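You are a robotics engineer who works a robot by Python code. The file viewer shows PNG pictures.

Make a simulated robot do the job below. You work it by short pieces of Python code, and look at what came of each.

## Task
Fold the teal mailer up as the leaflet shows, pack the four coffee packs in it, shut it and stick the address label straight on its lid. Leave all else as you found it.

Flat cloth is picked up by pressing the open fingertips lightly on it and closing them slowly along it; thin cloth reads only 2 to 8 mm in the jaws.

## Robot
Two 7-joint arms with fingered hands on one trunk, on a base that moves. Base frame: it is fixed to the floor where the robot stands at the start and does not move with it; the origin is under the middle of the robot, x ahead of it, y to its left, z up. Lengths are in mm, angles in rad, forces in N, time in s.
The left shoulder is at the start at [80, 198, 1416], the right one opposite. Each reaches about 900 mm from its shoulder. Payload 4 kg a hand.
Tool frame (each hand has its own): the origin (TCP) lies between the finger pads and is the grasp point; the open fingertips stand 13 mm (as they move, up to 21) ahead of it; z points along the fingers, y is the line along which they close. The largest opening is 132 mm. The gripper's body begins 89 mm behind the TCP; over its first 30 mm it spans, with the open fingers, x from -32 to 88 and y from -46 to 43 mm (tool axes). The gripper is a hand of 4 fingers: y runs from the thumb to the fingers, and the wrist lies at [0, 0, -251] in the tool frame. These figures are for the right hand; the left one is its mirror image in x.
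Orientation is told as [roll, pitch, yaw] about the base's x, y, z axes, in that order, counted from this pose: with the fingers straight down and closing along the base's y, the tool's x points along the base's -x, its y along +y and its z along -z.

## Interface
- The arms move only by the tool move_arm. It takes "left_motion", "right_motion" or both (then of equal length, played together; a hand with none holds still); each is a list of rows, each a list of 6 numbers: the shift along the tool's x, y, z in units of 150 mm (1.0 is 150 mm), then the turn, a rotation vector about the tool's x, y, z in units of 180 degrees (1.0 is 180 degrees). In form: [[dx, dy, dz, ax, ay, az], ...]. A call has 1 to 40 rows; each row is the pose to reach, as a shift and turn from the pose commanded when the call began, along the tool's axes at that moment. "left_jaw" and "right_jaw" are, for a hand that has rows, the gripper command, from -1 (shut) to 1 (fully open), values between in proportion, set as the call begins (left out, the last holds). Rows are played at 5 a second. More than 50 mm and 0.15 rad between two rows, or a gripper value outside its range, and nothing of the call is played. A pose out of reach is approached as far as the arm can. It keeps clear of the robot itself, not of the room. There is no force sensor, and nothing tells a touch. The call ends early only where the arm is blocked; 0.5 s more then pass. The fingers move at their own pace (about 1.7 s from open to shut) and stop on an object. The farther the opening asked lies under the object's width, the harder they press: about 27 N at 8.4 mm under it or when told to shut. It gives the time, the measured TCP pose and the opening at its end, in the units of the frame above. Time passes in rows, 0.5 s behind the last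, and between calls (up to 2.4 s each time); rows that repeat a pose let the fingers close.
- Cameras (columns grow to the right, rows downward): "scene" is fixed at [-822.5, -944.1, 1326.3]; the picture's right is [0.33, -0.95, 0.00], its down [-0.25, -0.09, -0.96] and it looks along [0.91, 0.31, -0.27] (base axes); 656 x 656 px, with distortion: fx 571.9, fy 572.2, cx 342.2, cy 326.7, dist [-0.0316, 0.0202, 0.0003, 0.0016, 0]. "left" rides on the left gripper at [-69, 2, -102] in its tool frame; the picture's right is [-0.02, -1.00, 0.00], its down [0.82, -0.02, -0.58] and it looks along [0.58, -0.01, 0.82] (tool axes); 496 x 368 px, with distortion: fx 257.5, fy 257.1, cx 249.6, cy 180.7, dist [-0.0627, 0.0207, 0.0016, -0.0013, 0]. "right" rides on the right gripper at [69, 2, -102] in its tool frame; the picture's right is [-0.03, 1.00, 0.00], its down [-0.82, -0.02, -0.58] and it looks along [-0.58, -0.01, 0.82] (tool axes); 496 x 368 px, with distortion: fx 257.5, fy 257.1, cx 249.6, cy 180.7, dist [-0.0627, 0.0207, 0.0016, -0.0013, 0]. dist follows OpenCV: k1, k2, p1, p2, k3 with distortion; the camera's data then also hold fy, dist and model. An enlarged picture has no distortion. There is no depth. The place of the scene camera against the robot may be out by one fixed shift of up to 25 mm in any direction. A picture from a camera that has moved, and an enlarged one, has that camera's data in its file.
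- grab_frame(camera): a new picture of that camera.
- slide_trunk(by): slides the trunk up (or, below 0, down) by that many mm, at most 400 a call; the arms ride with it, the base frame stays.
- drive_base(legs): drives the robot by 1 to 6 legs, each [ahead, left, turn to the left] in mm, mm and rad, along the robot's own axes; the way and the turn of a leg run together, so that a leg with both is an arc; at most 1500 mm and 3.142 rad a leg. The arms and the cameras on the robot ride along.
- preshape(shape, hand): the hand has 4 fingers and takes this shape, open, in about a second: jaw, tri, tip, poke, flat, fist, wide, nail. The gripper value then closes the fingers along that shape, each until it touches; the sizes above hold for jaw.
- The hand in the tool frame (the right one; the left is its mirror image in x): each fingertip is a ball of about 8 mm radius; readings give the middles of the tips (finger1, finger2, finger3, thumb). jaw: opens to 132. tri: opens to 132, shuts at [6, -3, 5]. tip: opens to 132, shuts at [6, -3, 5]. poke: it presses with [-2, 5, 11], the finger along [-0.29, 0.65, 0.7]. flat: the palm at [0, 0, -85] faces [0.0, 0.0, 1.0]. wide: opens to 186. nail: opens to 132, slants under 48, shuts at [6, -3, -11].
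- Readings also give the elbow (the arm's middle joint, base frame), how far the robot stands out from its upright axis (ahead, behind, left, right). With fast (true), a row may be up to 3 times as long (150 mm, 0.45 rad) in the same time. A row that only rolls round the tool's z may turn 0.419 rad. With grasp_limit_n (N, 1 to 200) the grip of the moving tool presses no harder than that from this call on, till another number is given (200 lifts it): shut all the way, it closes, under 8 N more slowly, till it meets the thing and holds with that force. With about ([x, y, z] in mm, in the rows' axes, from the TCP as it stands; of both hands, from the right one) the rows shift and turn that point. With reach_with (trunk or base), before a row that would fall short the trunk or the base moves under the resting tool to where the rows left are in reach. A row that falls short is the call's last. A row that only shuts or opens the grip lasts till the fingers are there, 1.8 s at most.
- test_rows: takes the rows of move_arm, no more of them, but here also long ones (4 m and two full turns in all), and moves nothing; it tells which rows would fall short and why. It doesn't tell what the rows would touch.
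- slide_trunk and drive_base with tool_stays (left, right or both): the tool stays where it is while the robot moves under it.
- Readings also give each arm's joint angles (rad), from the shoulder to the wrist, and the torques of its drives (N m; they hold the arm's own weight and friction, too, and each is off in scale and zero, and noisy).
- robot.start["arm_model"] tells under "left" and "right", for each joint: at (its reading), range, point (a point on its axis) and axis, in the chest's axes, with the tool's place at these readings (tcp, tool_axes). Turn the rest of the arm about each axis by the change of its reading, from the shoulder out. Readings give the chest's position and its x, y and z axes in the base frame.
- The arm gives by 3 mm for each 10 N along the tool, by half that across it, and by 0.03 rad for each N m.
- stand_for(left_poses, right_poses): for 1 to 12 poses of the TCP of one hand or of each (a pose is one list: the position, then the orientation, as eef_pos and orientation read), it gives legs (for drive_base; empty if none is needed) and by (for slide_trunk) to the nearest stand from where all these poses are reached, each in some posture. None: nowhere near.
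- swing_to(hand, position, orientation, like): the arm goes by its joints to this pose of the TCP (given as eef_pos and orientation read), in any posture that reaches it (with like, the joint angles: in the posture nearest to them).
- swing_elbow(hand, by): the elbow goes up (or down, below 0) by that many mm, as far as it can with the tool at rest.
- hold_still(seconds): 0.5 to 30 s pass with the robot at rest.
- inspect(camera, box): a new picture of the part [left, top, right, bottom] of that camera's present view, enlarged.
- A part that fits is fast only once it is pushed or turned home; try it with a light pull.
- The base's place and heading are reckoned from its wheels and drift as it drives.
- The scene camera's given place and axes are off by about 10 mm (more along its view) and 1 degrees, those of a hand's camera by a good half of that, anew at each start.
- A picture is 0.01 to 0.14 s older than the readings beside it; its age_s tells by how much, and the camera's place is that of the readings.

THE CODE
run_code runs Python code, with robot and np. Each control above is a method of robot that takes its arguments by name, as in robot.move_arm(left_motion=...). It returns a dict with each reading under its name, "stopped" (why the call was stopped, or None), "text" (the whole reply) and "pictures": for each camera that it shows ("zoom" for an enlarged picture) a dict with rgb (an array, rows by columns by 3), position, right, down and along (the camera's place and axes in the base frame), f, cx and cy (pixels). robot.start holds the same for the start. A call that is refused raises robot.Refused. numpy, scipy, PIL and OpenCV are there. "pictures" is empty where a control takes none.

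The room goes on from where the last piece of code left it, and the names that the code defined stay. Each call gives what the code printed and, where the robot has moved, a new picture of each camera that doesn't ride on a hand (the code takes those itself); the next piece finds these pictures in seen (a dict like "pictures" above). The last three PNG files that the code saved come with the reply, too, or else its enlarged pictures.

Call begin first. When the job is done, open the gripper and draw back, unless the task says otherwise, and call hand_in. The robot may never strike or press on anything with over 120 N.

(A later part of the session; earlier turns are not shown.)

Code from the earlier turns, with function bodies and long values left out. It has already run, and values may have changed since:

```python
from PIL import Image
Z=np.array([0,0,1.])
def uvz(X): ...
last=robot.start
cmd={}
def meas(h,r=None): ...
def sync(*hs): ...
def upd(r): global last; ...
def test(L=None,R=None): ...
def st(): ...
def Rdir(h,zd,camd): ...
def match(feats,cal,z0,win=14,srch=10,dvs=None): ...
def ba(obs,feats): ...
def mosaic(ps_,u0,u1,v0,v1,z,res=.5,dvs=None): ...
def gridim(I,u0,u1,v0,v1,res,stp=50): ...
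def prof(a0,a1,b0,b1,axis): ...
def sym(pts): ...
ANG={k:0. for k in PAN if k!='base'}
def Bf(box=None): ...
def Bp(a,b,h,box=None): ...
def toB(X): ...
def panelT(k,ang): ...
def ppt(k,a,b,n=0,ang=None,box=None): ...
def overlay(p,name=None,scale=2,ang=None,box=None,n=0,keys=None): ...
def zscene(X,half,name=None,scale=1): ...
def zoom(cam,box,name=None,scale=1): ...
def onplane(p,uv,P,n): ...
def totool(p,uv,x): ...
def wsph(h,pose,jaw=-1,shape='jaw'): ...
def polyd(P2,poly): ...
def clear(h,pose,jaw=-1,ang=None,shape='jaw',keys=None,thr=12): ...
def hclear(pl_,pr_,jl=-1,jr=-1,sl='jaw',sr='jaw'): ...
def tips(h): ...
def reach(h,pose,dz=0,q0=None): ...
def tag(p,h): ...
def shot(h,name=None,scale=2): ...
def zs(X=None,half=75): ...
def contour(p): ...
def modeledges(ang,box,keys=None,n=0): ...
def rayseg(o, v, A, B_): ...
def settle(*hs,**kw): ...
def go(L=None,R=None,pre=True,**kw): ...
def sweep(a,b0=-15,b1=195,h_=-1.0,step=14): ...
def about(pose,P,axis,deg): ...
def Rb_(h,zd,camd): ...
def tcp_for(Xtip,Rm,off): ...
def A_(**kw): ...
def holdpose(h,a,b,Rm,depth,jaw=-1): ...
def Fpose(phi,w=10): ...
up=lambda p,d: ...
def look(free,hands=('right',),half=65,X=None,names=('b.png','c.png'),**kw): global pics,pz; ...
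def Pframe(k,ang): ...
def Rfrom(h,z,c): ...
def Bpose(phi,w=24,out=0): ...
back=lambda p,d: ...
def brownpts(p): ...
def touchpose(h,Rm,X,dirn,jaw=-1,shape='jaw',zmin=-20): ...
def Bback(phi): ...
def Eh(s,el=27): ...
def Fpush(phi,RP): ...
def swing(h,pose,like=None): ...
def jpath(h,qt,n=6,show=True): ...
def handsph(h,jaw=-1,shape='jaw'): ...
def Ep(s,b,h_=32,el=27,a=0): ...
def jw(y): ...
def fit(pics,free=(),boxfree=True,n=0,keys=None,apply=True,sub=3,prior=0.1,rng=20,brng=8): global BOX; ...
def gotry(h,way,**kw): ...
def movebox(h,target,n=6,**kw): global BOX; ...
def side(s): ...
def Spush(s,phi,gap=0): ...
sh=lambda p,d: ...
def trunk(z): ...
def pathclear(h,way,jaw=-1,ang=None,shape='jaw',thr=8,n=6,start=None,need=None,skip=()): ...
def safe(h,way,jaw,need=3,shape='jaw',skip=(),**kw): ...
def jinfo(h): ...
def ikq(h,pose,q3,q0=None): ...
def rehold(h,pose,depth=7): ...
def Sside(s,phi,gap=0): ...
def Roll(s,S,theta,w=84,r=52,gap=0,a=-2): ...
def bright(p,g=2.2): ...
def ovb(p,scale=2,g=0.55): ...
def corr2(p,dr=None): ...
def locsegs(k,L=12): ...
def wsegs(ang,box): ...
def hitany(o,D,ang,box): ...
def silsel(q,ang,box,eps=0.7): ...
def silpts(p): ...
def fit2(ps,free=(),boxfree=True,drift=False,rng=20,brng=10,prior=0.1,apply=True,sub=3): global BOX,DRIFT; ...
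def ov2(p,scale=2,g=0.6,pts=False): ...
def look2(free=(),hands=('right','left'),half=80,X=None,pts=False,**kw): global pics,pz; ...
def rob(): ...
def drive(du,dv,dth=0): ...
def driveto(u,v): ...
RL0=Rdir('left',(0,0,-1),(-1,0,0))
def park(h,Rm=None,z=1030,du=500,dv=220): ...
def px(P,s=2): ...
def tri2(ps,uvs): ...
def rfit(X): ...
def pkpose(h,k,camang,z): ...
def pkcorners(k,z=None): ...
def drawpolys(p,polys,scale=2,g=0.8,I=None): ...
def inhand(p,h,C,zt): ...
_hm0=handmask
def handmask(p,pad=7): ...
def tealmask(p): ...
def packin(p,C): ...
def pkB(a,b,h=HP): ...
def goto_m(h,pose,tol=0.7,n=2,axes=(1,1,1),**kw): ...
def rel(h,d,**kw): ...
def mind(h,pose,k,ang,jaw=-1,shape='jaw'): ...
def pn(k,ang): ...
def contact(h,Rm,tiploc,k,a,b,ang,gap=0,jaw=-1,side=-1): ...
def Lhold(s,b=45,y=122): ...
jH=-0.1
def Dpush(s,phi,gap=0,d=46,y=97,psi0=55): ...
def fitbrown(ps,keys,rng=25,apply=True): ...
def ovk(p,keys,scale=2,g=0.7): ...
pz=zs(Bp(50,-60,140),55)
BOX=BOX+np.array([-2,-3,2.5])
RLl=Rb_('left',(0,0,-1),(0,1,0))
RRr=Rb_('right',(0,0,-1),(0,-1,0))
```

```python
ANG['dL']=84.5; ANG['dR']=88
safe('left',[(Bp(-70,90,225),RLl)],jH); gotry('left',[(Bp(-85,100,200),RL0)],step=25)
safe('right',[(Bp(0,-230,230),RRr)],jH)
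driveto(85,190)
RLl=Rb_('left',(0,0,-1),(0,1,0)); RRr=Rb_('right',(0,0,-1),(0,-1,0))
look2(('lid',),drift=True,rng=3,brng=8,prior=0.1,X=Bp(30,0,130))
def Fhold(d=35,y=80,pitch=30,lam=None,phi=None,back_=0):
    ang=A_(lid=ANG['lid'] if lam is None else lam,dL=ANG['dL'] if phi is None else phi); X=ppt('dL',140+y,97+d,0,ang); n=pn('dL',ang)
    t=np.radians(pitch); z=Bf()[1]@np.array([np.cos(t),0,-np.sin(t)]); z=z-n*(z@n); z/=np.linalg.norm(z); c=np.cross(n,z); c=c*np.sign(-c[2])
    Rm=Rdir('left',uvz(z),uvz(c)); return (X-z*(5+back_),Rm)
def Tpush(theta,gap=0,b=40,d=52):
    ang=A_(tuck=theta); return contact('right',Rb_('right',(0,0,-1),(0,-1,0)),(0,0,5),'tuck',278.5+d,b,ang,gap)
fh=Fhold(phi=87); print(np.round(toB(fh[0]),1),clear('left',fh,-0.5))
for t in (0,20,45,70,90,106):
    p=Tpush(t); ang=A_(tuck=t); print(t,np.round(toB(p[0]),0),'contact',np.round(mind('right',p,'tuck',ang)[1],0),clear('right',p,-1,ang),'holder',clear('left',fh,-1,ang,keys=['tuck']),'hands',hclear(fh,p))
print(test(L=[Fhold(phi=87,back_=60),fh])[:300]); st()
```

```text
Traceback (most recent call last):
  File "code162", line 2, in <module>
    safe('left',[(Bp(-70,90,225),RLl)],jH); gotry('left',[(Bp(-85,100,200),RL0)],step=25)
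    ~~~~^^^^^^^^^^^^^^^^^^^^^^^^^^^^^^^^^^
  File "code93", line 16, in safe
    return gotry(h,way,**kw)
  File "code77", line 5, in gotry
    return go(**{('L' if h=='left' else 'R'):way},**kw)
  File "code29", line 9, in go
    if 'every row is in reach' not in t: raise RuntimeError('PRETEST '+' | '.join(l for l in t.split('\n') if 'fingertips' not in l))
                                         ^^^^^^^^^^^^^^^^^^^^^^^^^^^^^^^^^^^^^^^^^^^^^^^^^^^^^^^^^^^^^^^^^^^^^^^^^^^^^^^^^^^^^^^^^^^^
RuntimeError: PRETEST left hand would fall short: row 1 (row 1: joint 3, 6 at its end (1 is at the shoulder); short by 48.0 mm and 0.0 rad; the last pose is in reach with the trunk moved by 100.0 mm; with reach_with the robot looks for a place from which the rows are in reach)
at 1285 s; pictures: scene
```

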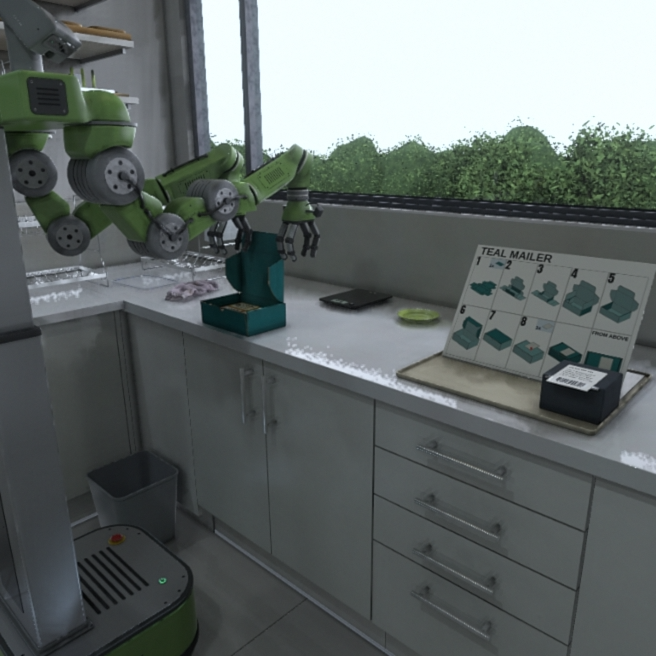

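```python
trunk(1395); sync(); st()
safe('left',[(Bp(-50,90,225),RLl)],jH); safe('left',[(Bp(-70,130,200),RL0)],jH,step=25)
safe('right',[(Bp(0,-230,230),RRr)],jH)
driveto(85,190)
RLl=Rb_('left',(0,0,-1),(0,1,0)); RRr=Rb_('right',(0,0,-1),(0,-1,0))
look2(('lid',),drift=True,rng=3,brng=8,prior=0.1,X=Bp(30,0,130))
def Fhold(d=35,y=80,pitch=30,lam=None,phi=None,back_=0):
    ang=A_(lid=ANG['lid'] if lam is None else lam,dL=ANG['dL'] if phi is None else phi); X=ppt('dL',140+y,97+d,0,ang); n=pn('dL',ang)
    t=np.radians(pitch); z=Bf()[1]@np.array([np.cos(t),0,-np.sin(t)]); z=z-n*(z@n); z/=np.linalg.norm(z); c=np.cross(n,z); c=c*np.sign(-c[2])
    Rm=Rdir('left',uvz(z),uvz(c)); return (X-z*(5+back_),Rm)
def Tpush(theta,gap=0,b=40,d=52):
    ang=A_(tuck=theta); return contact('right',Rb_('right',(0,0,-1),(0,-1,0)),(0,0,5),'tuck',278.5+d,b,ang,gap)
fh=Fhold(phi=87); print(np.round(toB(fh[0]),1),clear('left',fh,-0.5))
for t in (0,20,45,70,90,106):
    p=Tpush(t); ang=A_(tuck=t); print(t,np.round(toB(p[0]),0),'contact',np.round(mind('right',p,'tuck',ang)[1],0),clear('right',p,-1,ang),'holder',clear('left',fh,-1,ang,keys=['tuck']),'hands',hclear(fh,p))
print(test(L=[Fhold(phi=87,back_=60),fh])[:300]); st()
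```

```text
trunk 1301.2 ['right hand out of reach, approached as far as the arm can: row 1']
left uvz [ 618.   186.3 1075.3] err [0. 0. 0.] aerr 0.000 grip 58.5 q [-0.3, 0.39, 1.55, 0.04, 1.06, -2.6, -1.74]
right uvz [ 700.5  -22.6 1069.1] err [0. 0. 0.] aerr 0.000 grip 58.8 q [-0.07, 0.69, 1.09, 0.19, 1.03, -2.56, -2.09]
t 1287.2 base [101.4, 101.4, -0.387] chest [107.2, 99.6, 1301.2]
Traceback (most recent call last):
  File "code163", line 2, in <module>
    safe('left',[(Bp(-50,90,225),RLl)],jH); safe('left',[(Bp(-70,130,200),RL0)],jH,step=25)
    ~~~~^^^^^^^^^^^^^^^^^^^^^^^^^^^^^^^^^^
  File "code93", line 16, in safe
    return gotry(h,way,**kw)
  File "code77", line 5, in gotry
    return go(**{('L' if h=='left' else 'R'):way},**kw)
  File "code29", line 9, in go
    if 'every row is in reach' not in t: raise RuntimeError('PRETEST '+' | '.join(l for l in t.split('\n') if 'fingertips' not in l))
                                         ^^^^^^^^^^^^^^^^^^^^^^^^^^^^^^^^^^^^^^^^^^^^^^^^^^^^^^^^^^^^^^^^^^^^^^^^^^^^^^^^^^^^^^^^^^^^
RuntimeError: PRETEST left hand would fall short: row 1 (row 1: joint 3, 6 at its end (1 is at the shoulder); short by 29.0 mm and 0.0 rad; the last pose is in reach with the trunk moved by 50.0 mm; with reach_with the robot looks for a place from which the rows are in reach)
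at 1287 s; pictures: scene
```

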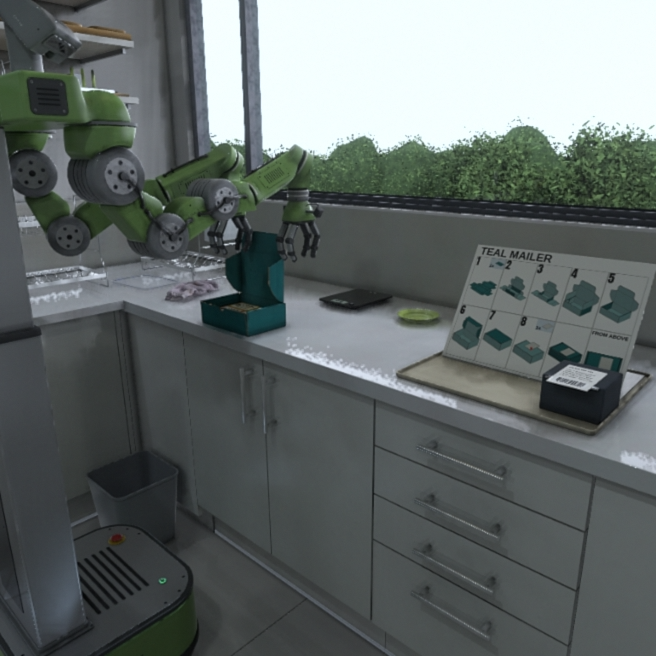

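```python
r=upd(robot.slide_trunk(by=95)); sync(); st()
safe('left',[(Bp(-50,90,260),RLl)],jH); safe('left',[(Bp(-70,130,200),RL0)],jH,step=25)
safe('right',[(Bp(0,-230,230),RRr)],jH)
driveto(85,190)
RLl=Rb_('left',(0,0,-1),(0,1,0)); RRr=Rb_('right',(0,0,-1),(0,-1,0))
look2(('lid',),drift=True,rng=3,brng=8,prior=0.1,X=Bp(30,0,130))
def Fhold(d=35,y=80,pitch=30,lam=None,phi=None,back_=0):
    ang=A_(lid=ANG['lid'] if lam is None else lam,dL=ANG['dL'] if phi is None else phi); X=ppt('dL',140+y,97+d,0,ang); n=pn('dL',ang)
    t=np.radians(pitch); z=Bf()[1]@np.array([np.cos(t),0,-np.sin(t)]); z=z-n*(z@n); z/=np.linalg.norm(z); c=np.cross(n,z); c=c*np.sign(-c[2])
    Rm=Rdir('left',uvz(z),uvz(c)); return (X-z*(5+back_),Rm)
def Tpush(theta,gap=0,b=40,d=52):
    ang=A_(tuck=theta); return contact('right',Rb_('right',(0,0,-1),(0,-1,0)),(0,0,5),'tuck',278.5+d,b,ang,gap)
fh=Fhold(phi=87); print(np.round(toB(fh[0]),1),clear('left',fh,-0.5))
for t in (0,20,45,70,90,106):
    p=Tpush(t); ang=A_(tuck=t); print(t,np.round(toB(p[0]),0),'contact',np.round(mind('right',p,'tuck',ang)[1],0),clear('right',p,-1,ang),'holder',clear('left',fh,-1,ang,keys=['tuck']),'hands',hclear(fh,p))
print(test(L=[Fhold(phi=87,back_=60),fh])[:300]); st()
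```

```text
left uvz [ 619.3  184.7 1169.9] err [0. 0. 0.] aerr 0.000 grip 58.5 q [-0.3, 0.4, 1.56, 0.02, 1.06, -2.59, -1.75]
right uvz [ 700.1  -22.6 1164.8] err [0. 0. 0.] aerr 0.000 grip 58.8 q [-0.07, 0.69, 1.09, 0.18, 1.03, -2.56, -2.08]
t 1288.9 base [101.4, 101.5, -0.387] chest [106.3, 99.2, 1395.4]
robot [ 84.6 189.2] -0.393 []
fit2 box [616.3 136.8   2.5] {'lid': 0.3} drift [6.9 4.7 1.8] med 0.79 inl 0.65
[ 39.6  99.1 152.5] {'dL': 11.6}
0 [119.  40. 262.] contact [348.  22.  -9.] {'tuck': 0.0} holder {} hands 94.9
20 [ 89.  40. 269.] contact [347.  58.  -9.] {'tuck': 0.0} holder {} hands 83.2
45 [ 58.  40. 261.] contact [342.  22. -10.] {'tuck': 0.0} holder {} hands 59.5
70 [ 38.  40. 243.] contact [336.  58.  -9.] {'tuck': -0.0} holder {} hands 34.3
90 [ 30.  40. 224.] contact [336.  58.  -9.] {'tuck': -0.0} holder {'tuck': 9.7} hands 14.3
106 [ 28.  40. 210.] contact [325.  22. -10.] {'tuck': 0.0} holder {'tuck': -4.2} hands 1.7
every row is in reach
left fingertips at the last pose, as now bent (base frame): [[672.0, -67.0, 988.0], [688.0, -74.0, 1020.0], [717.0, -6.0, 1019.0], [700.0, 1.0, 987.0]]
left uvz [ 575.4  323.  1049.7] err [0. 0. 0.] aerr 0.000 grip 58.5 q [-0.17, -0.34, 1.68, 0.64, 1.08, -2.62, -0.33]
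right uvz [ 649.7  -37.8 1081. ] err [0. 0. 0.] aerr 0.000 grip 58.8 q [0.07, 0.1, 1.52, 0.34, 1.02, -2.55, -2.23]
t 1297.9 base [150.8, 142.2, -0.393] chest [159.5, 143.4, 1373.9]
at 1298 s; pictures: scene, a.png, b.png
```

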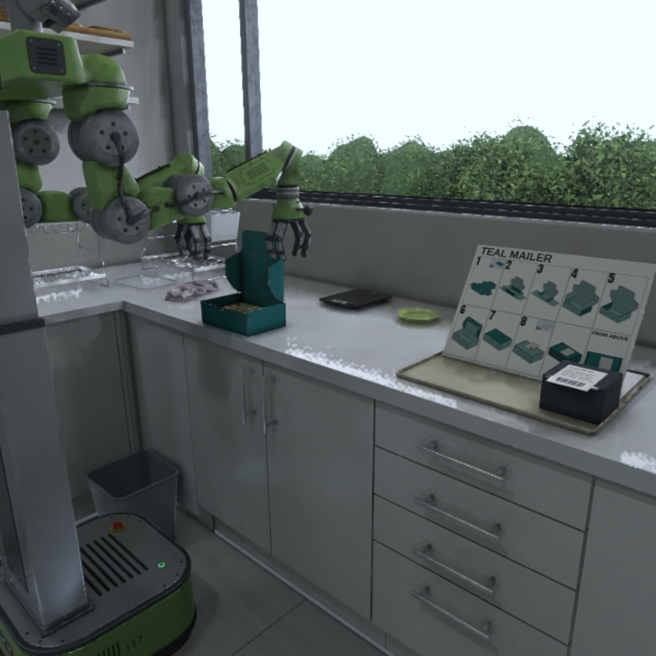

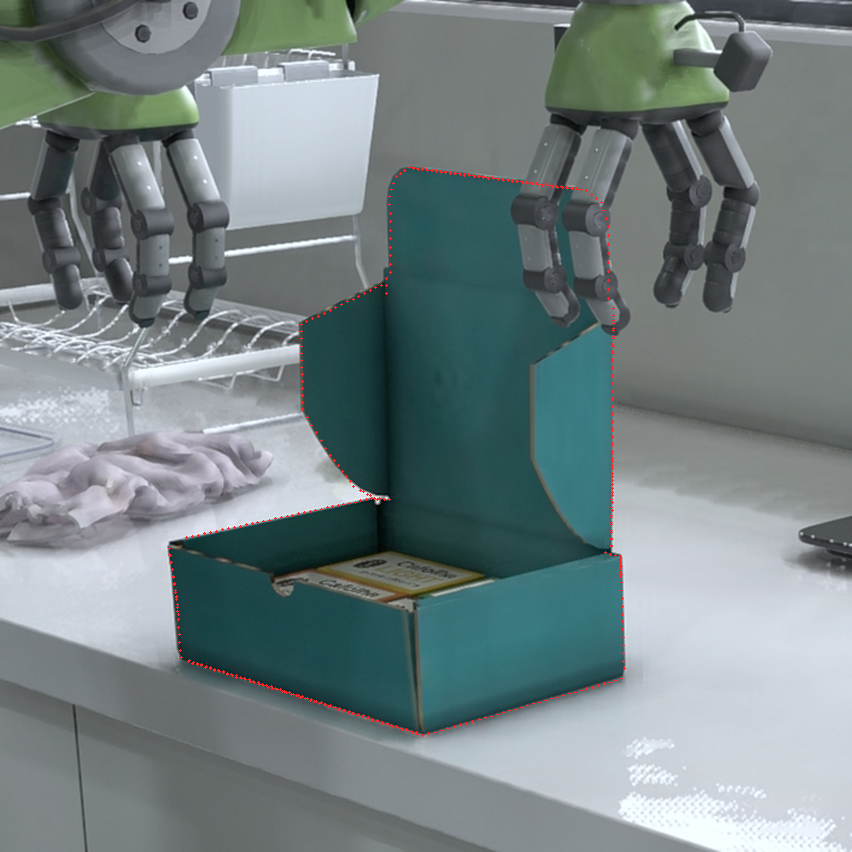

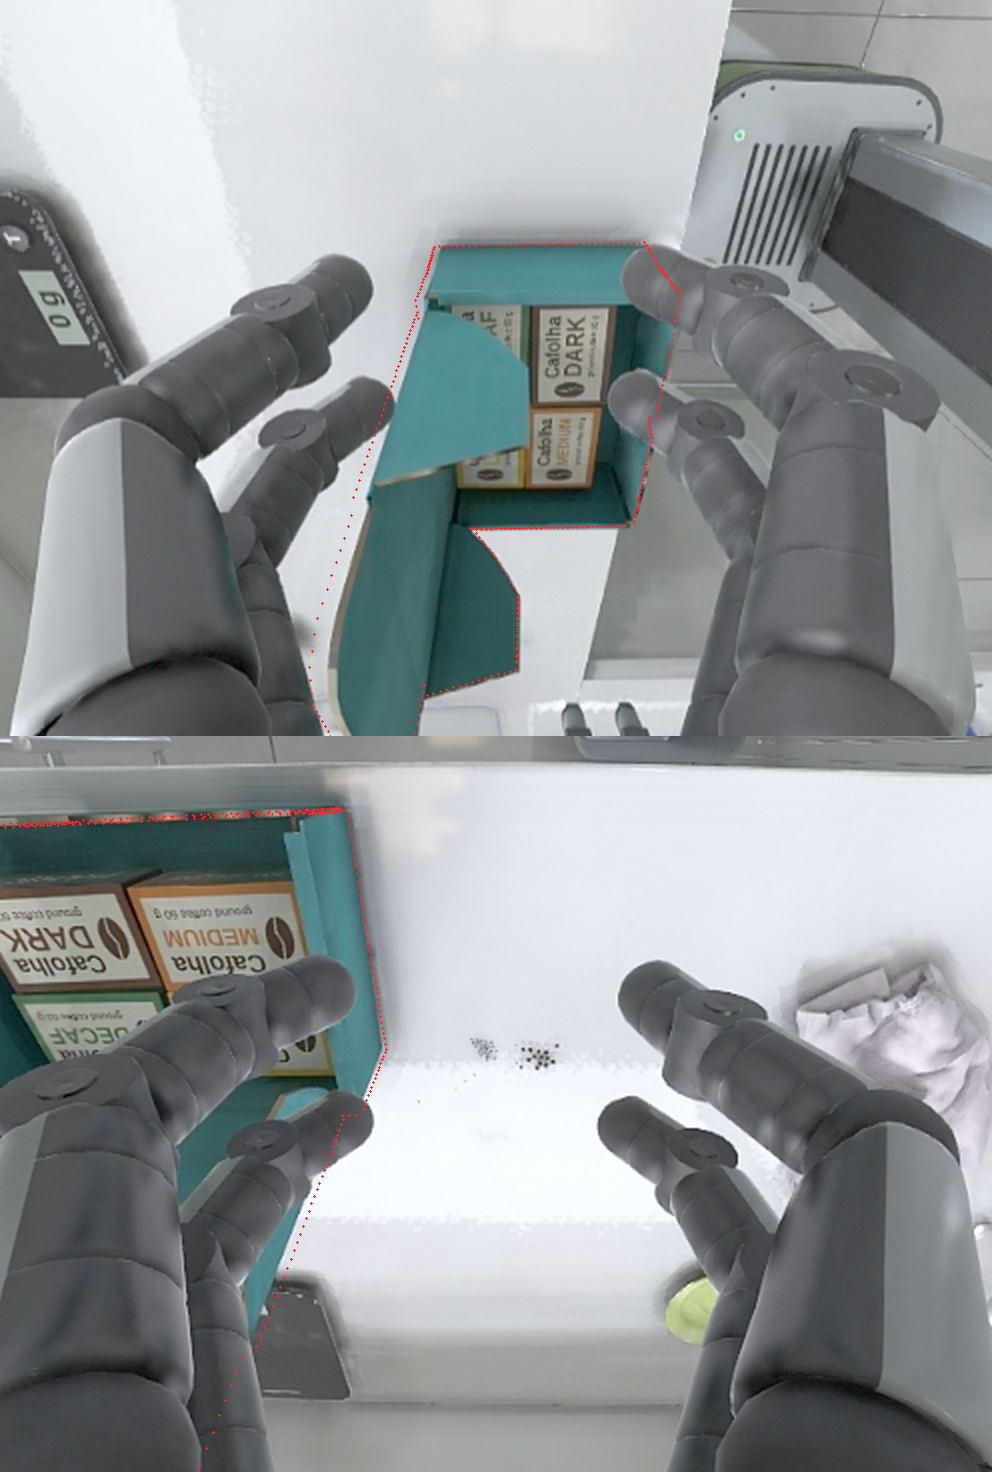

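```python
ANG['lid']=2; fit2([pz]+pics,free=('lid','tuck','dL'),drift=True,rng=4,brng=3,prior=0.2)
Image.fromarray(np.vstack([ov2(p) for p in pics])).save('b.png')
for d,y,pit in ((33,62,20),(33,66,22),(33,62,26),(33,70,18)):
    fh=Fhold(d,y,pit,phi=87); ang=A_(tuck=106)
    print(d,y,pit,np.round(toB(fh[0]),0),clear('left',fh,-0.5,thr=25),clear('left',fh,-1,ang,keys=['tuck'],thr=40),[hclear(fh,Tpush(106,b=b)) for b in (10,25,40)], test(L=[Fhold(d,y,pit,phi=87,back_=50),fh])[:60].split('\n')[0])
p0=Tpush(0,gap=8,b=25); a0=toB(p0[0]); print(a0)
print(test(R=[(Bp(a0[0],-160,a0[2]),RRr),p0]+[Tpush(t,b=25) for t in (0,20,45,70,90,106)])[:400])
```

```text
fit2 box [616.1 136.8   2.6] {'lid': -0.0, 'tuck': 2.1, 'dL': 86.1} drift [6.8 4.6 1.8] med 0.67 inl 0.65
33 62 20 [ 41.  99. 134.] {'F': 17.6, 'lid': 19.4, 'eFL': 19.0, 'dL': 12.9, 'SL': 18.7, 'TL': 20.4, 'IL': 20.4} {'tuck': 18.8} [37.1, 29.3, 25.3] every row is in reach
33 66 22 [ 41.  99. 138.] {'lid': 18.8, 'dL': 12.9} {'tuck': 13.6} [33.0, 24.4, 20.0] every row is in reach
33 62 26 [ 41.  99. 134.] {'lid': 17.6, 'dL': 12.9} {'tuck': 14.4} [33.7, 25.3, 20.6] every row is in reach
33 70 18 [ 41.  99. 142.] {'F': 20.3, 'lid': 20.0, 'eFL': 21.8, 'dL': 12.9, 'SL': 21.2, 'TL': 22.6, 'IL': 22.6} {'tuck': 12.6} [32.4, 23.8, 19.3] every row is in reach
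[129.5  25.  261.3]
every row is in reach
right fingertips at the last pose, as now bent (base frame): [[614.0, -103.0, 1056.0], [625.0, -69.0, 1056.0], [696.0, -95.0, 1057.0], [683.0, -128.0, 1057.0]]
at 1298 s; pictures: scene, b.png
```

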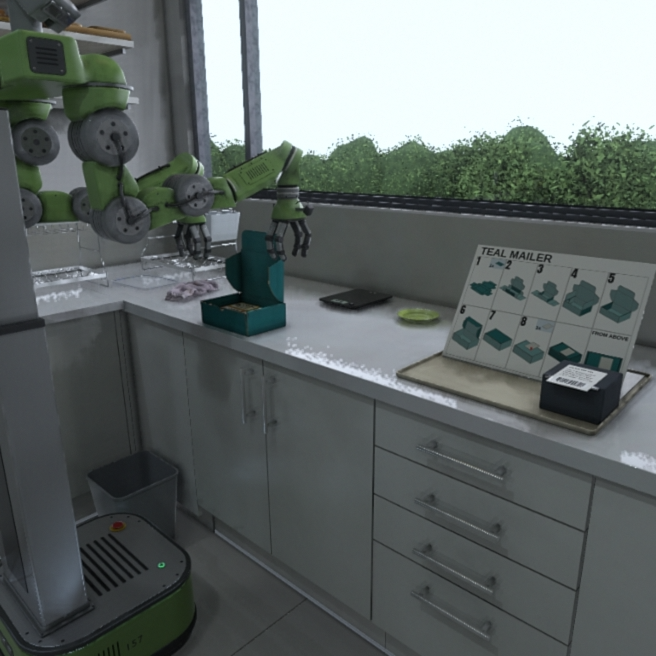

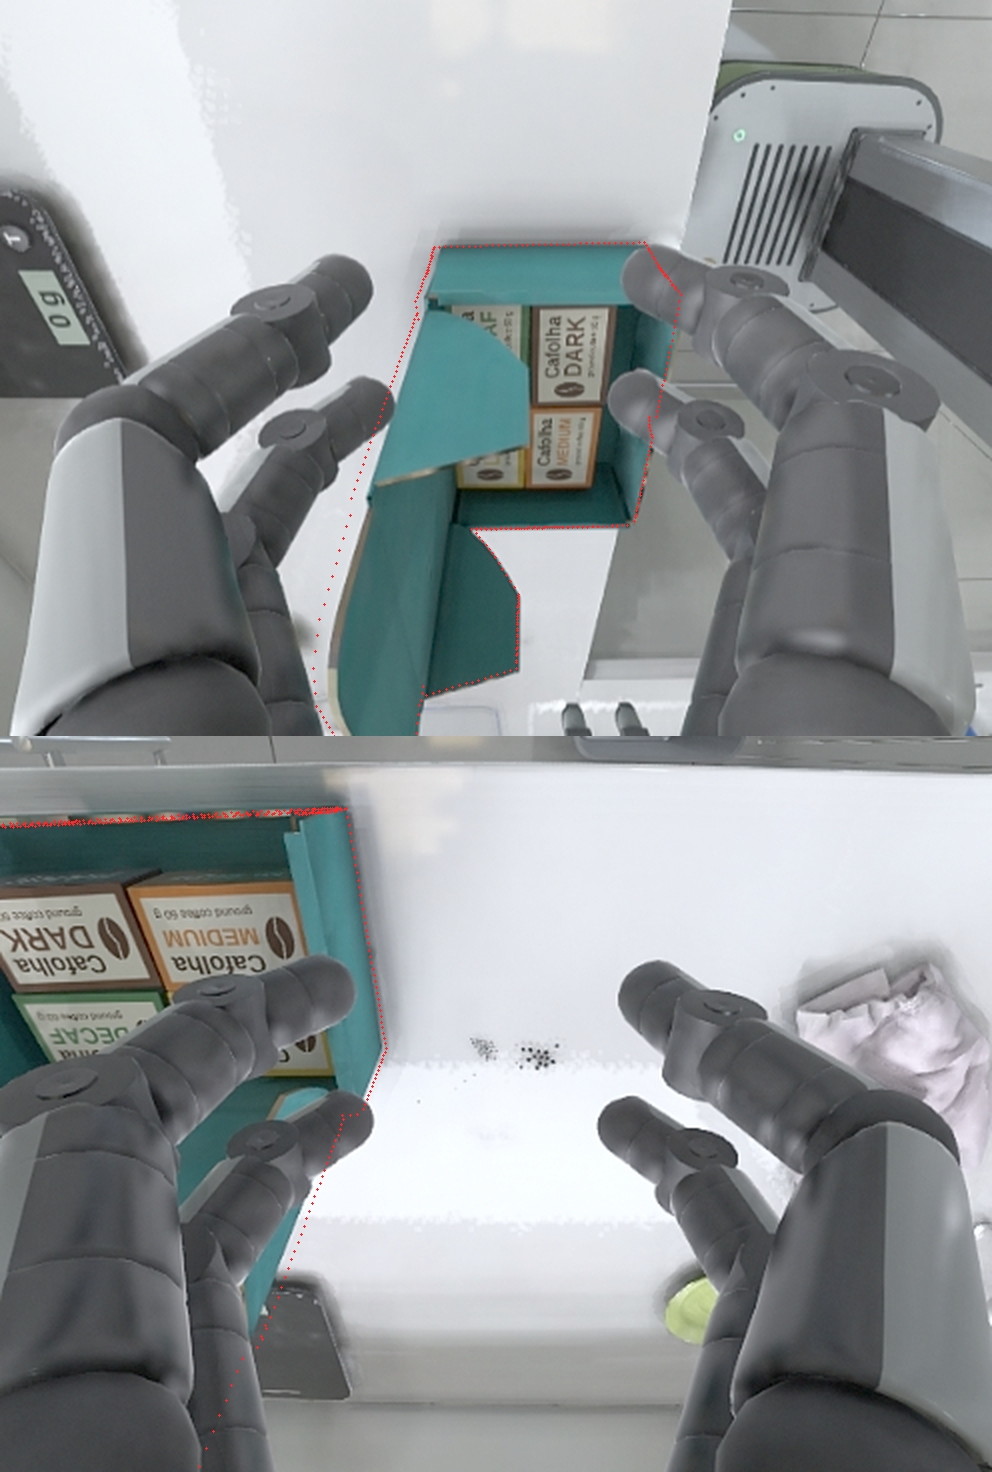

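```python
ANG.update(lid=1.5,tuck=0,dL=85)
FH=dict(d=33,y=64,pitch=24)
pre=Fhold(**FH,phi=86,back_=55)
safe('left',[(Bp(-50,110,190),pre[1]),pre],-0.4,step=20); settle('left')
p0=Tpush(0,gap=10,b=20); a0=toB(p0[0])
gotry('right',[(Bp(a0[0]-20,-170,a0[2]),RRr)],rj=-1,step=25,hold=4)
safe('right',[(Bp(a0[0],-150,a0[2]),RRr),p0],-1); settle('right'); st()
def handmask(p,pad=7):
    m=_hm0(p,9 if p.get('hand')!='scene' else 10); return m
look2(('lid','dL'),drift=True,rng=5,brng=4,prior=0.1,X=Bp(40,0,160),half=85)
```

```text
left uvz [ 599.7  237.9 1009. ] err [-0.9 -1.5  0.1] aerr 0.007 grip 38.5 q [-0.62, -0.7, 0.79, 1.7, -0.48, -1.0, -0.48]
right uvz [ 741.5  161.8 1114.8] err [ 0.6 -0.7  0.9] aerr 0.006 grip 0.0 q [-0.28, 0.89, 0.8, 0.14, 0.85, -2.3, -2.06]
t 1308.6 base [150.4, 141.9, -0.395] chest [156.0, 141.8, 1374.6]
fit2 box [614.1 133.8   0.4] {'lid': 0.9, 'dL': 85.3} drift [ 4.5  2.2 -0.2] med 0.81 inl 0.63
at 1309 s; pictures: scene, a.png, b.png
```

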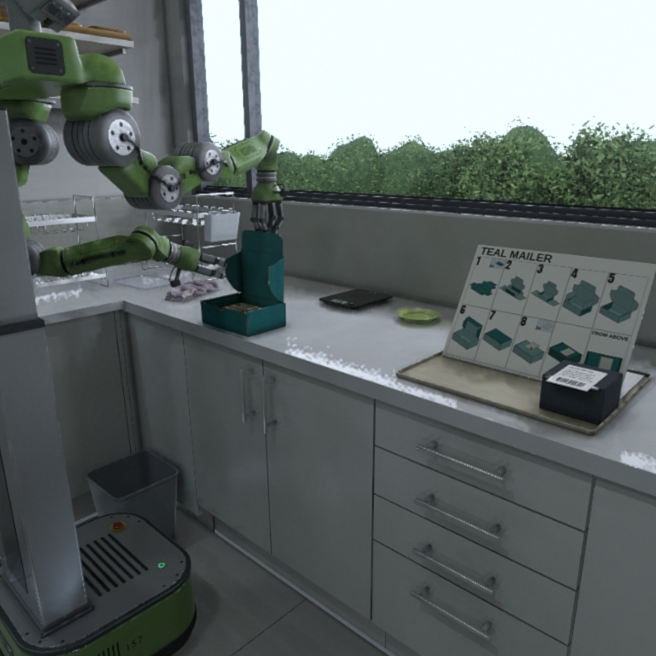

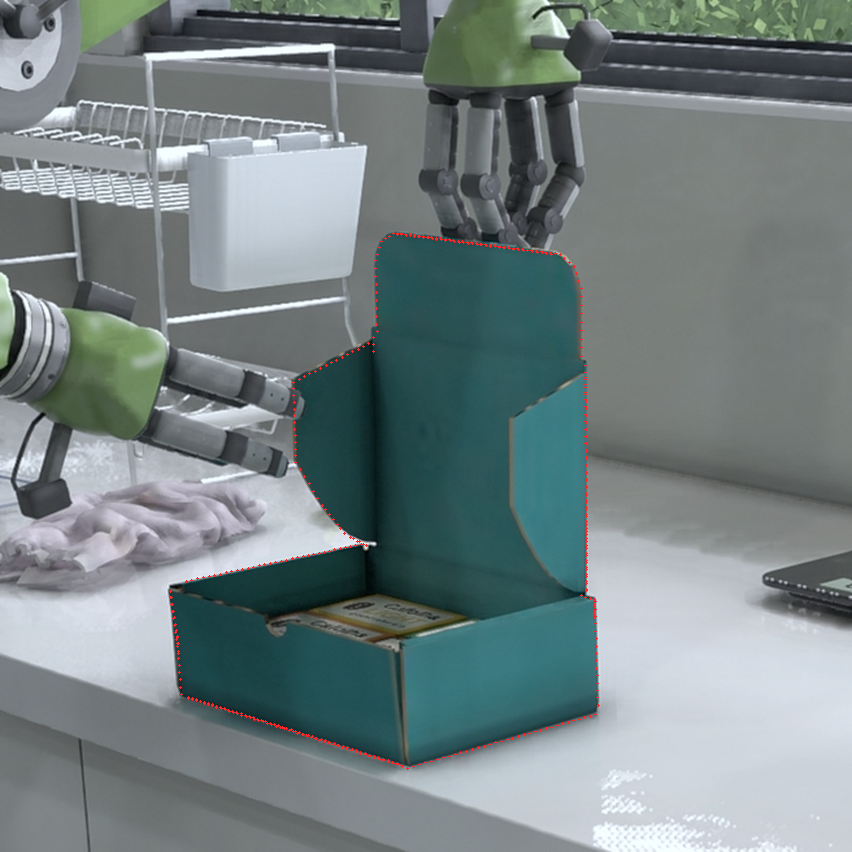

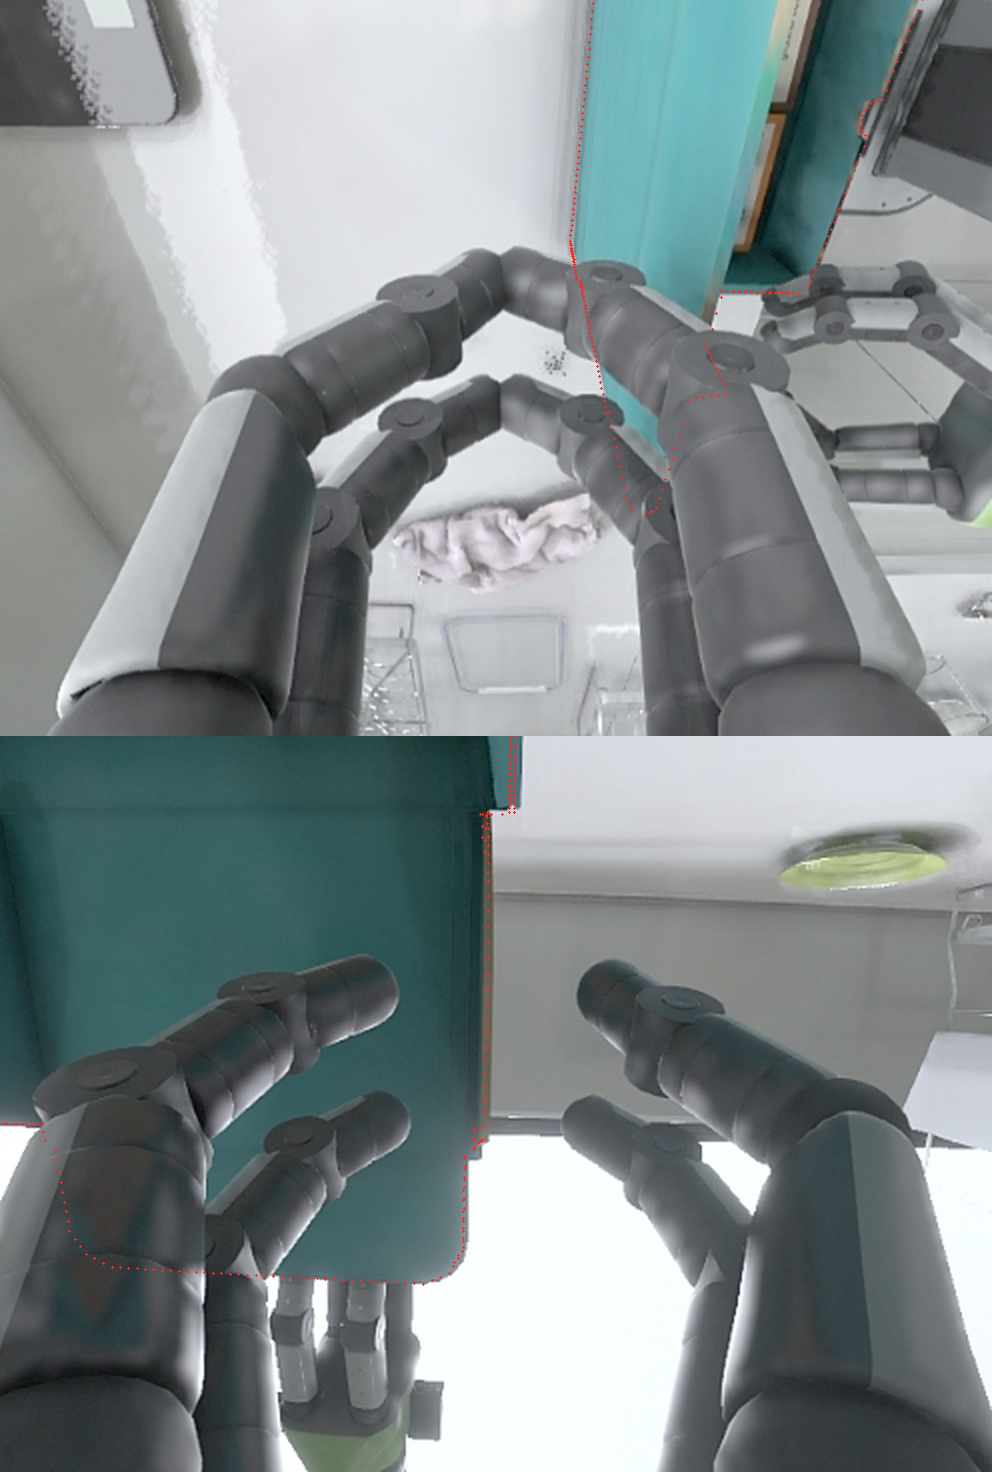

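```python
fh=Fhold(**FH,phi=87)
safe('left',[fh],-0.4,step=10); settle('left')
gotry('left',cmd['left'],lj=-1,hold=8,grasp_limit_n=200); st(); ANG['dL']=87
gotry('right',[Tpush(0,gap=4,b=20)]+[Tpush(t,b=20) for t in range(0,51,10)],step=6)
ANG['tuck']=48; look2(('lid','tuck'),rng=15,brng=6,prior=0.1,X=Bp(30,0,160),half=85); print(mind('right',meas('right'),'tuck',ANG)); st()
```

```text
left uvz [653.9 231.9 985.8] err [ 0.6 -1.1 -1. ] aerr 0.007 grip 4.4 q [-0.51, -0.54, 0.76, 1.52, -0.43, -0.85, -0.64]
right uvz [ 741.1  161.9 1114.7] err [ 0.3 -0.6  0.8] aerr 0.006 grip 0.0 q [-0.28, 0.88, 0.81, 0.13, 0.85, -2.3, -2.06]
t 1314.1 base [150.4, 141.9, -0.395] chest [156.4, 141.3, 1375.8]
fit2 box [613.8 136.7  -3.1] {'lid': 5.2, 'tuck': 38.2} drift [ 4.5  2.2 -0.2] med 0.96 inl 0.61
(np.float64(-2.3103727569520736), array([344.5,  33.6,  -7.8]))
left uvz [652.8 232.1 986.6] err [-0.5 -0.9 -0.2] aerr 0.017 grip 4.8 q [-0.51, -0.54, 0.75, 1.52, -0.44, -0.84, -0.63]
right uvz [ 665.2  150.7 1108.8] err [ 0.3 -3.4  0.4] aerr 0.008 grip 0.0 q [-0.3, 0.41, 1.4, 0.09, 0.95, -2.44, -1.9]
t 1318.0 base [150.4, 141.9, -0.395] chest [155.0, 141.6, 1375.3]
at 1318 s; pictures: scene, a.png, b.png
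```

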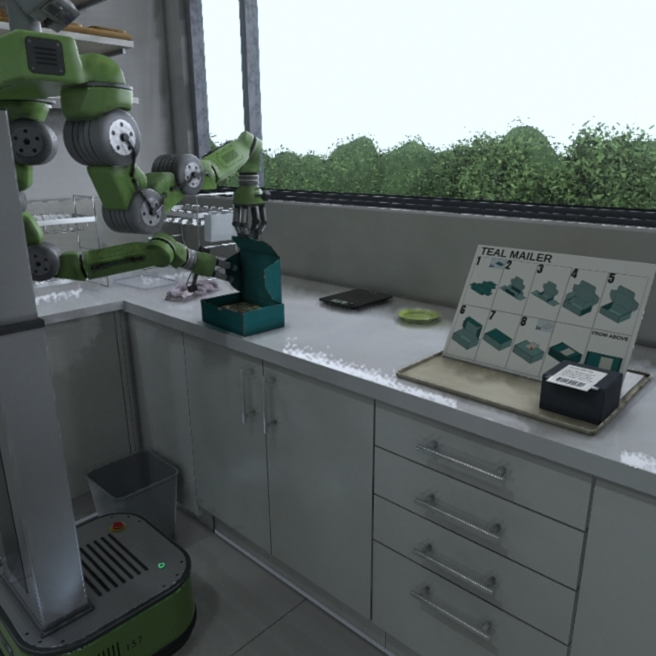

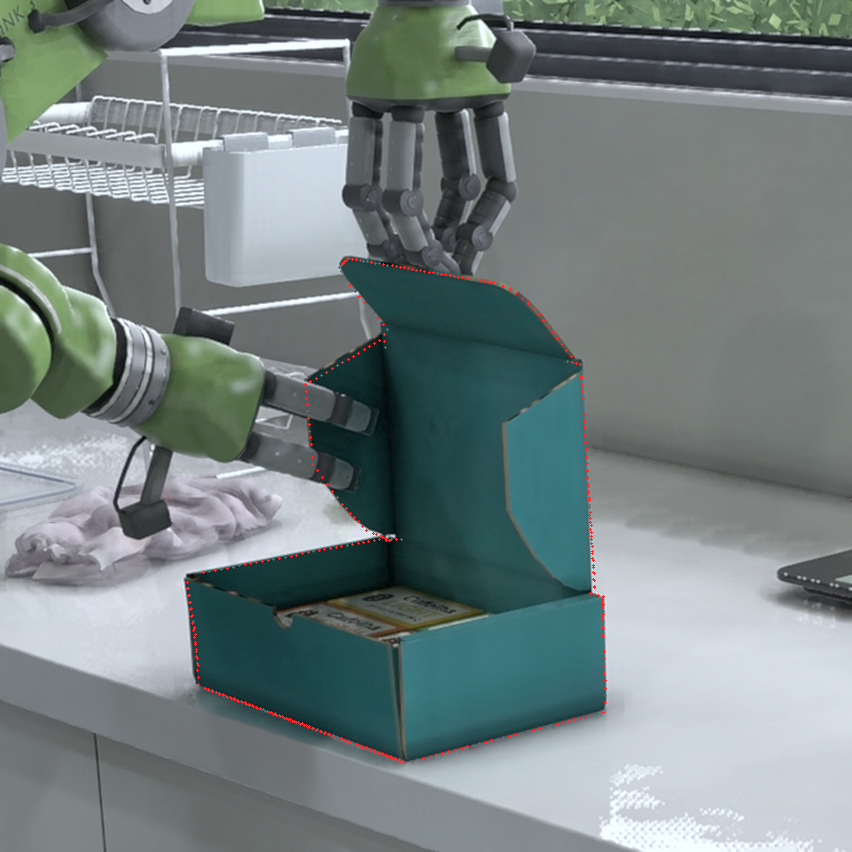

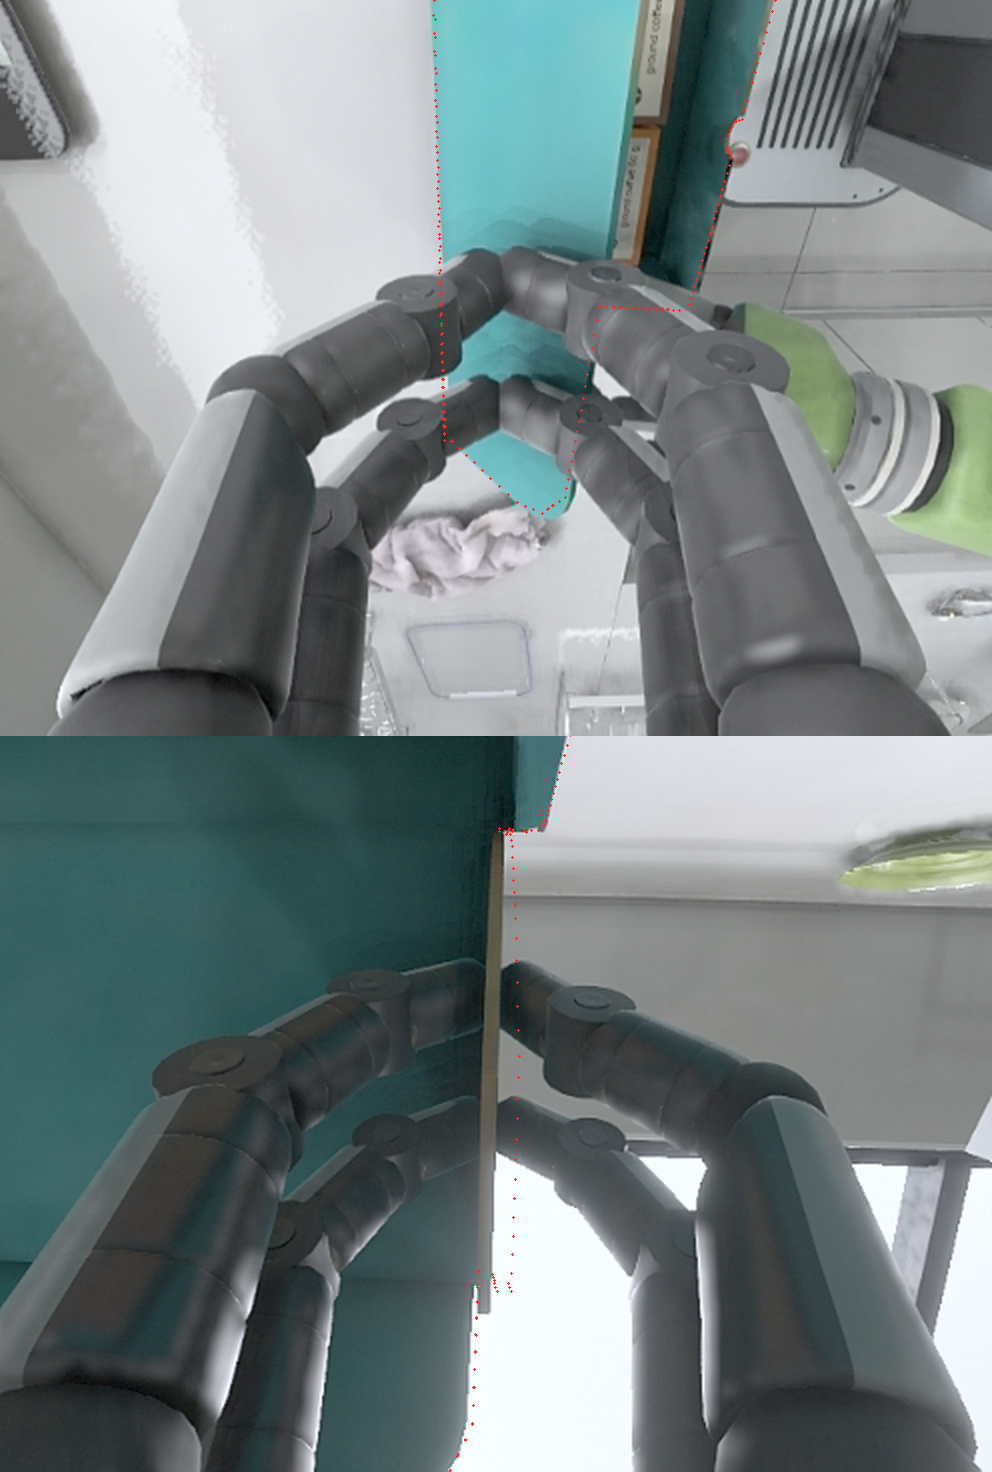

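```python
ANG['dL']=90
way=[Tpush(t,b=20) for t in range(48,79,10)]; print([hclear(cmd['left'],p) for p in way])
gotry('right',way,step=6)
ANG['tuck']=75; look2(('lid','tuck','dL'),rng=15,brng=6,prior=0.1,X=Bp(30,0,160),half=85); print(mind('right',meas('right'),'tuck',ANG)); st()
print(hclear(cmd['left'],Tpush(106,b=20)),clear('left',meas('left'),-1,A_(tuck=106),keys=['tuck'],thr=40))
```

```text
[70.3, 61.2, 51.8, 42.3]
fit2 box [609.3 141.3  -6.3] {'lid': 6.4, 'tuck': 73.9, 'dL': 99.1} drift [ 4.5  2.2 -0.2] med 0.91 inl 0.61
(np.float64(0.35800146099866126), array([329. ,  32. ,  -9.9]))
left uvz [653.3 232.4 986.4] err [-0.1 -0.6 -0.4] aerr 0.017 grip 4.8 q [-0.51, -0.54, 0.75, 1.52, -0.44, -0.84, -0.63]
right uvz [ 637.3  152.8 1083.6] err [ 2.3 -2.8  1.4] aerr 0.007 grip 0.0 q [-0.33, 0.2, 1.55, 0.14, 0.91, -2.4, -1.85]
t 1319.9 base [150.4, 141.9, -0.395] chest [154.8, 141.6, 1375.3]
16.5 {'tuck': 5.0}
at 1320 s; pictures: scene, a.png, b.png
```

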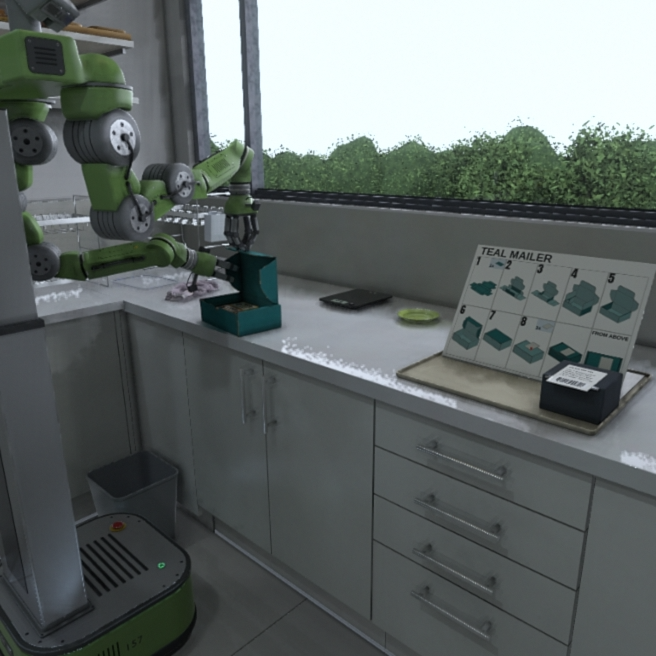

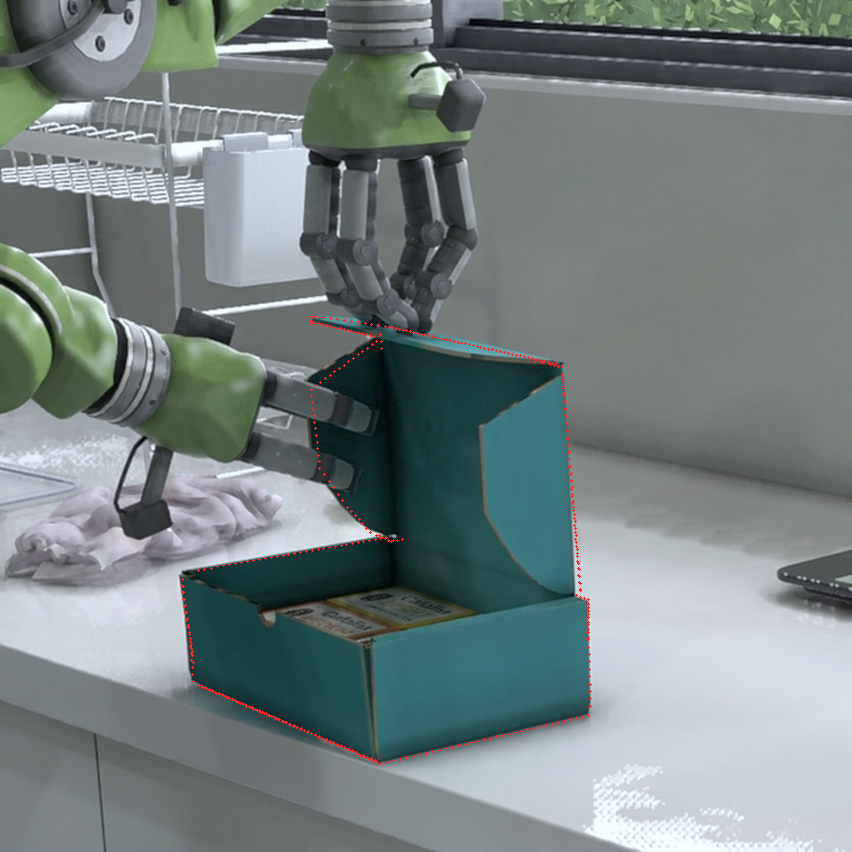

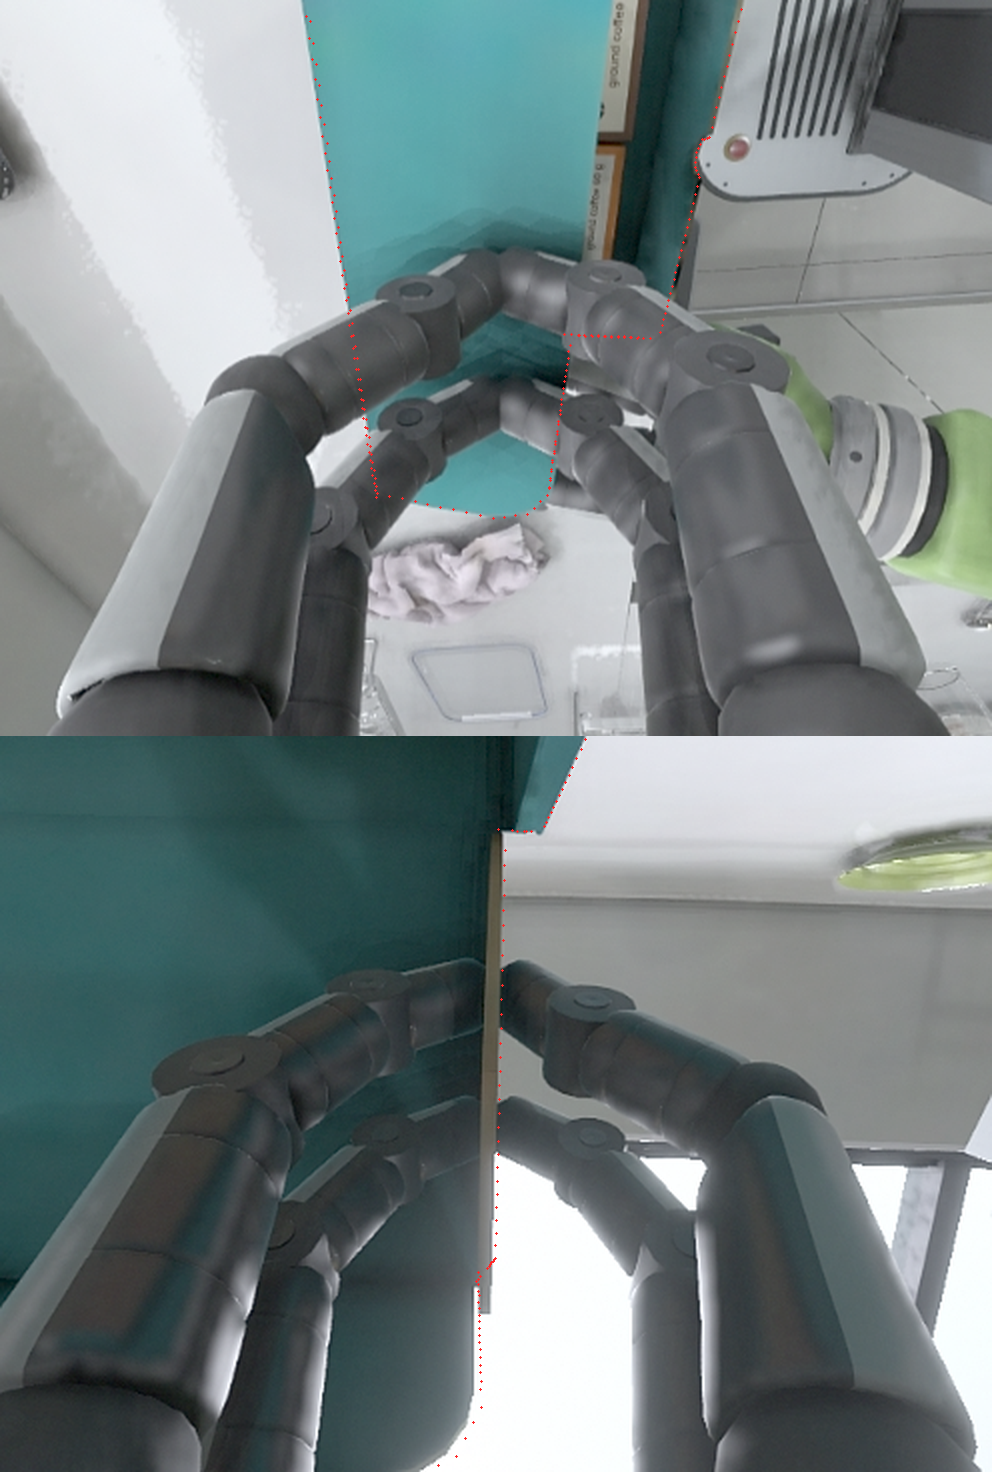

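```python
c0=cmd['right']; dA=Bf()[1][:,0]
gotry('right',[sh(c0,dA*1-Z*14),sh(c0,dA*4-Z*28)],step=5,hold=3)
ANG['tuck']=104; pz=zs(Bp(30,0,160),85); pr=shot('right'); pl=shot('left')
gotry('right',[sh(c0,dA*3-Z*10),sh(c0,dA*3+Z*15),sh(c0,dA*5+Z*35)],step=7,hold=4)
fit2([pz,pr,pl],free=('lid','tuck'),rng=15,brng=6); Image.fromarray(ov2(pz,1.3,0.75)).save('c.png')
ANG['tuck']=70; look2(('lid','tuck','dL'),rng=15,brng=6,prior=0.1,X=Bp(30,0,160),half=85); st()
```

```text
fit2 box [609.1 142.6  -6. ] {'lid': 4.4, 'tuck': 112.5} drift [ 4.5  2.2 -0.2] med 0.91 inl 0.64
fit2 box [608.3 142.   -6.4] {'lid': 2.9, 'tuck': 75.8, 'dL': 84.1} drift [ 4.5  2.2 -0.2] med 1.08 inl 0.60
left uvz [653.3 232.7 986.4] err [ 0.  -0.3 -0.4] aerr 0.007 grip 5.3 q [-0.51, -0.54, 0.76, 1.52, -0.43, -0.85, -0.64]
right uvz [ 641.   152.  1115.7] err [ 1.  -3.  -1.5] aerr 0.006 grip 0.0 q [-0.33, 0.29, 1.57, 0.06, 0.97, -2.48, -1.8]
t 1324.7 base [150.4, 141.9, -0.395] chest [155.2, 141.8, 1375.3]
at 1325 s; pictures: scene, c.png, a.png, b.png
```

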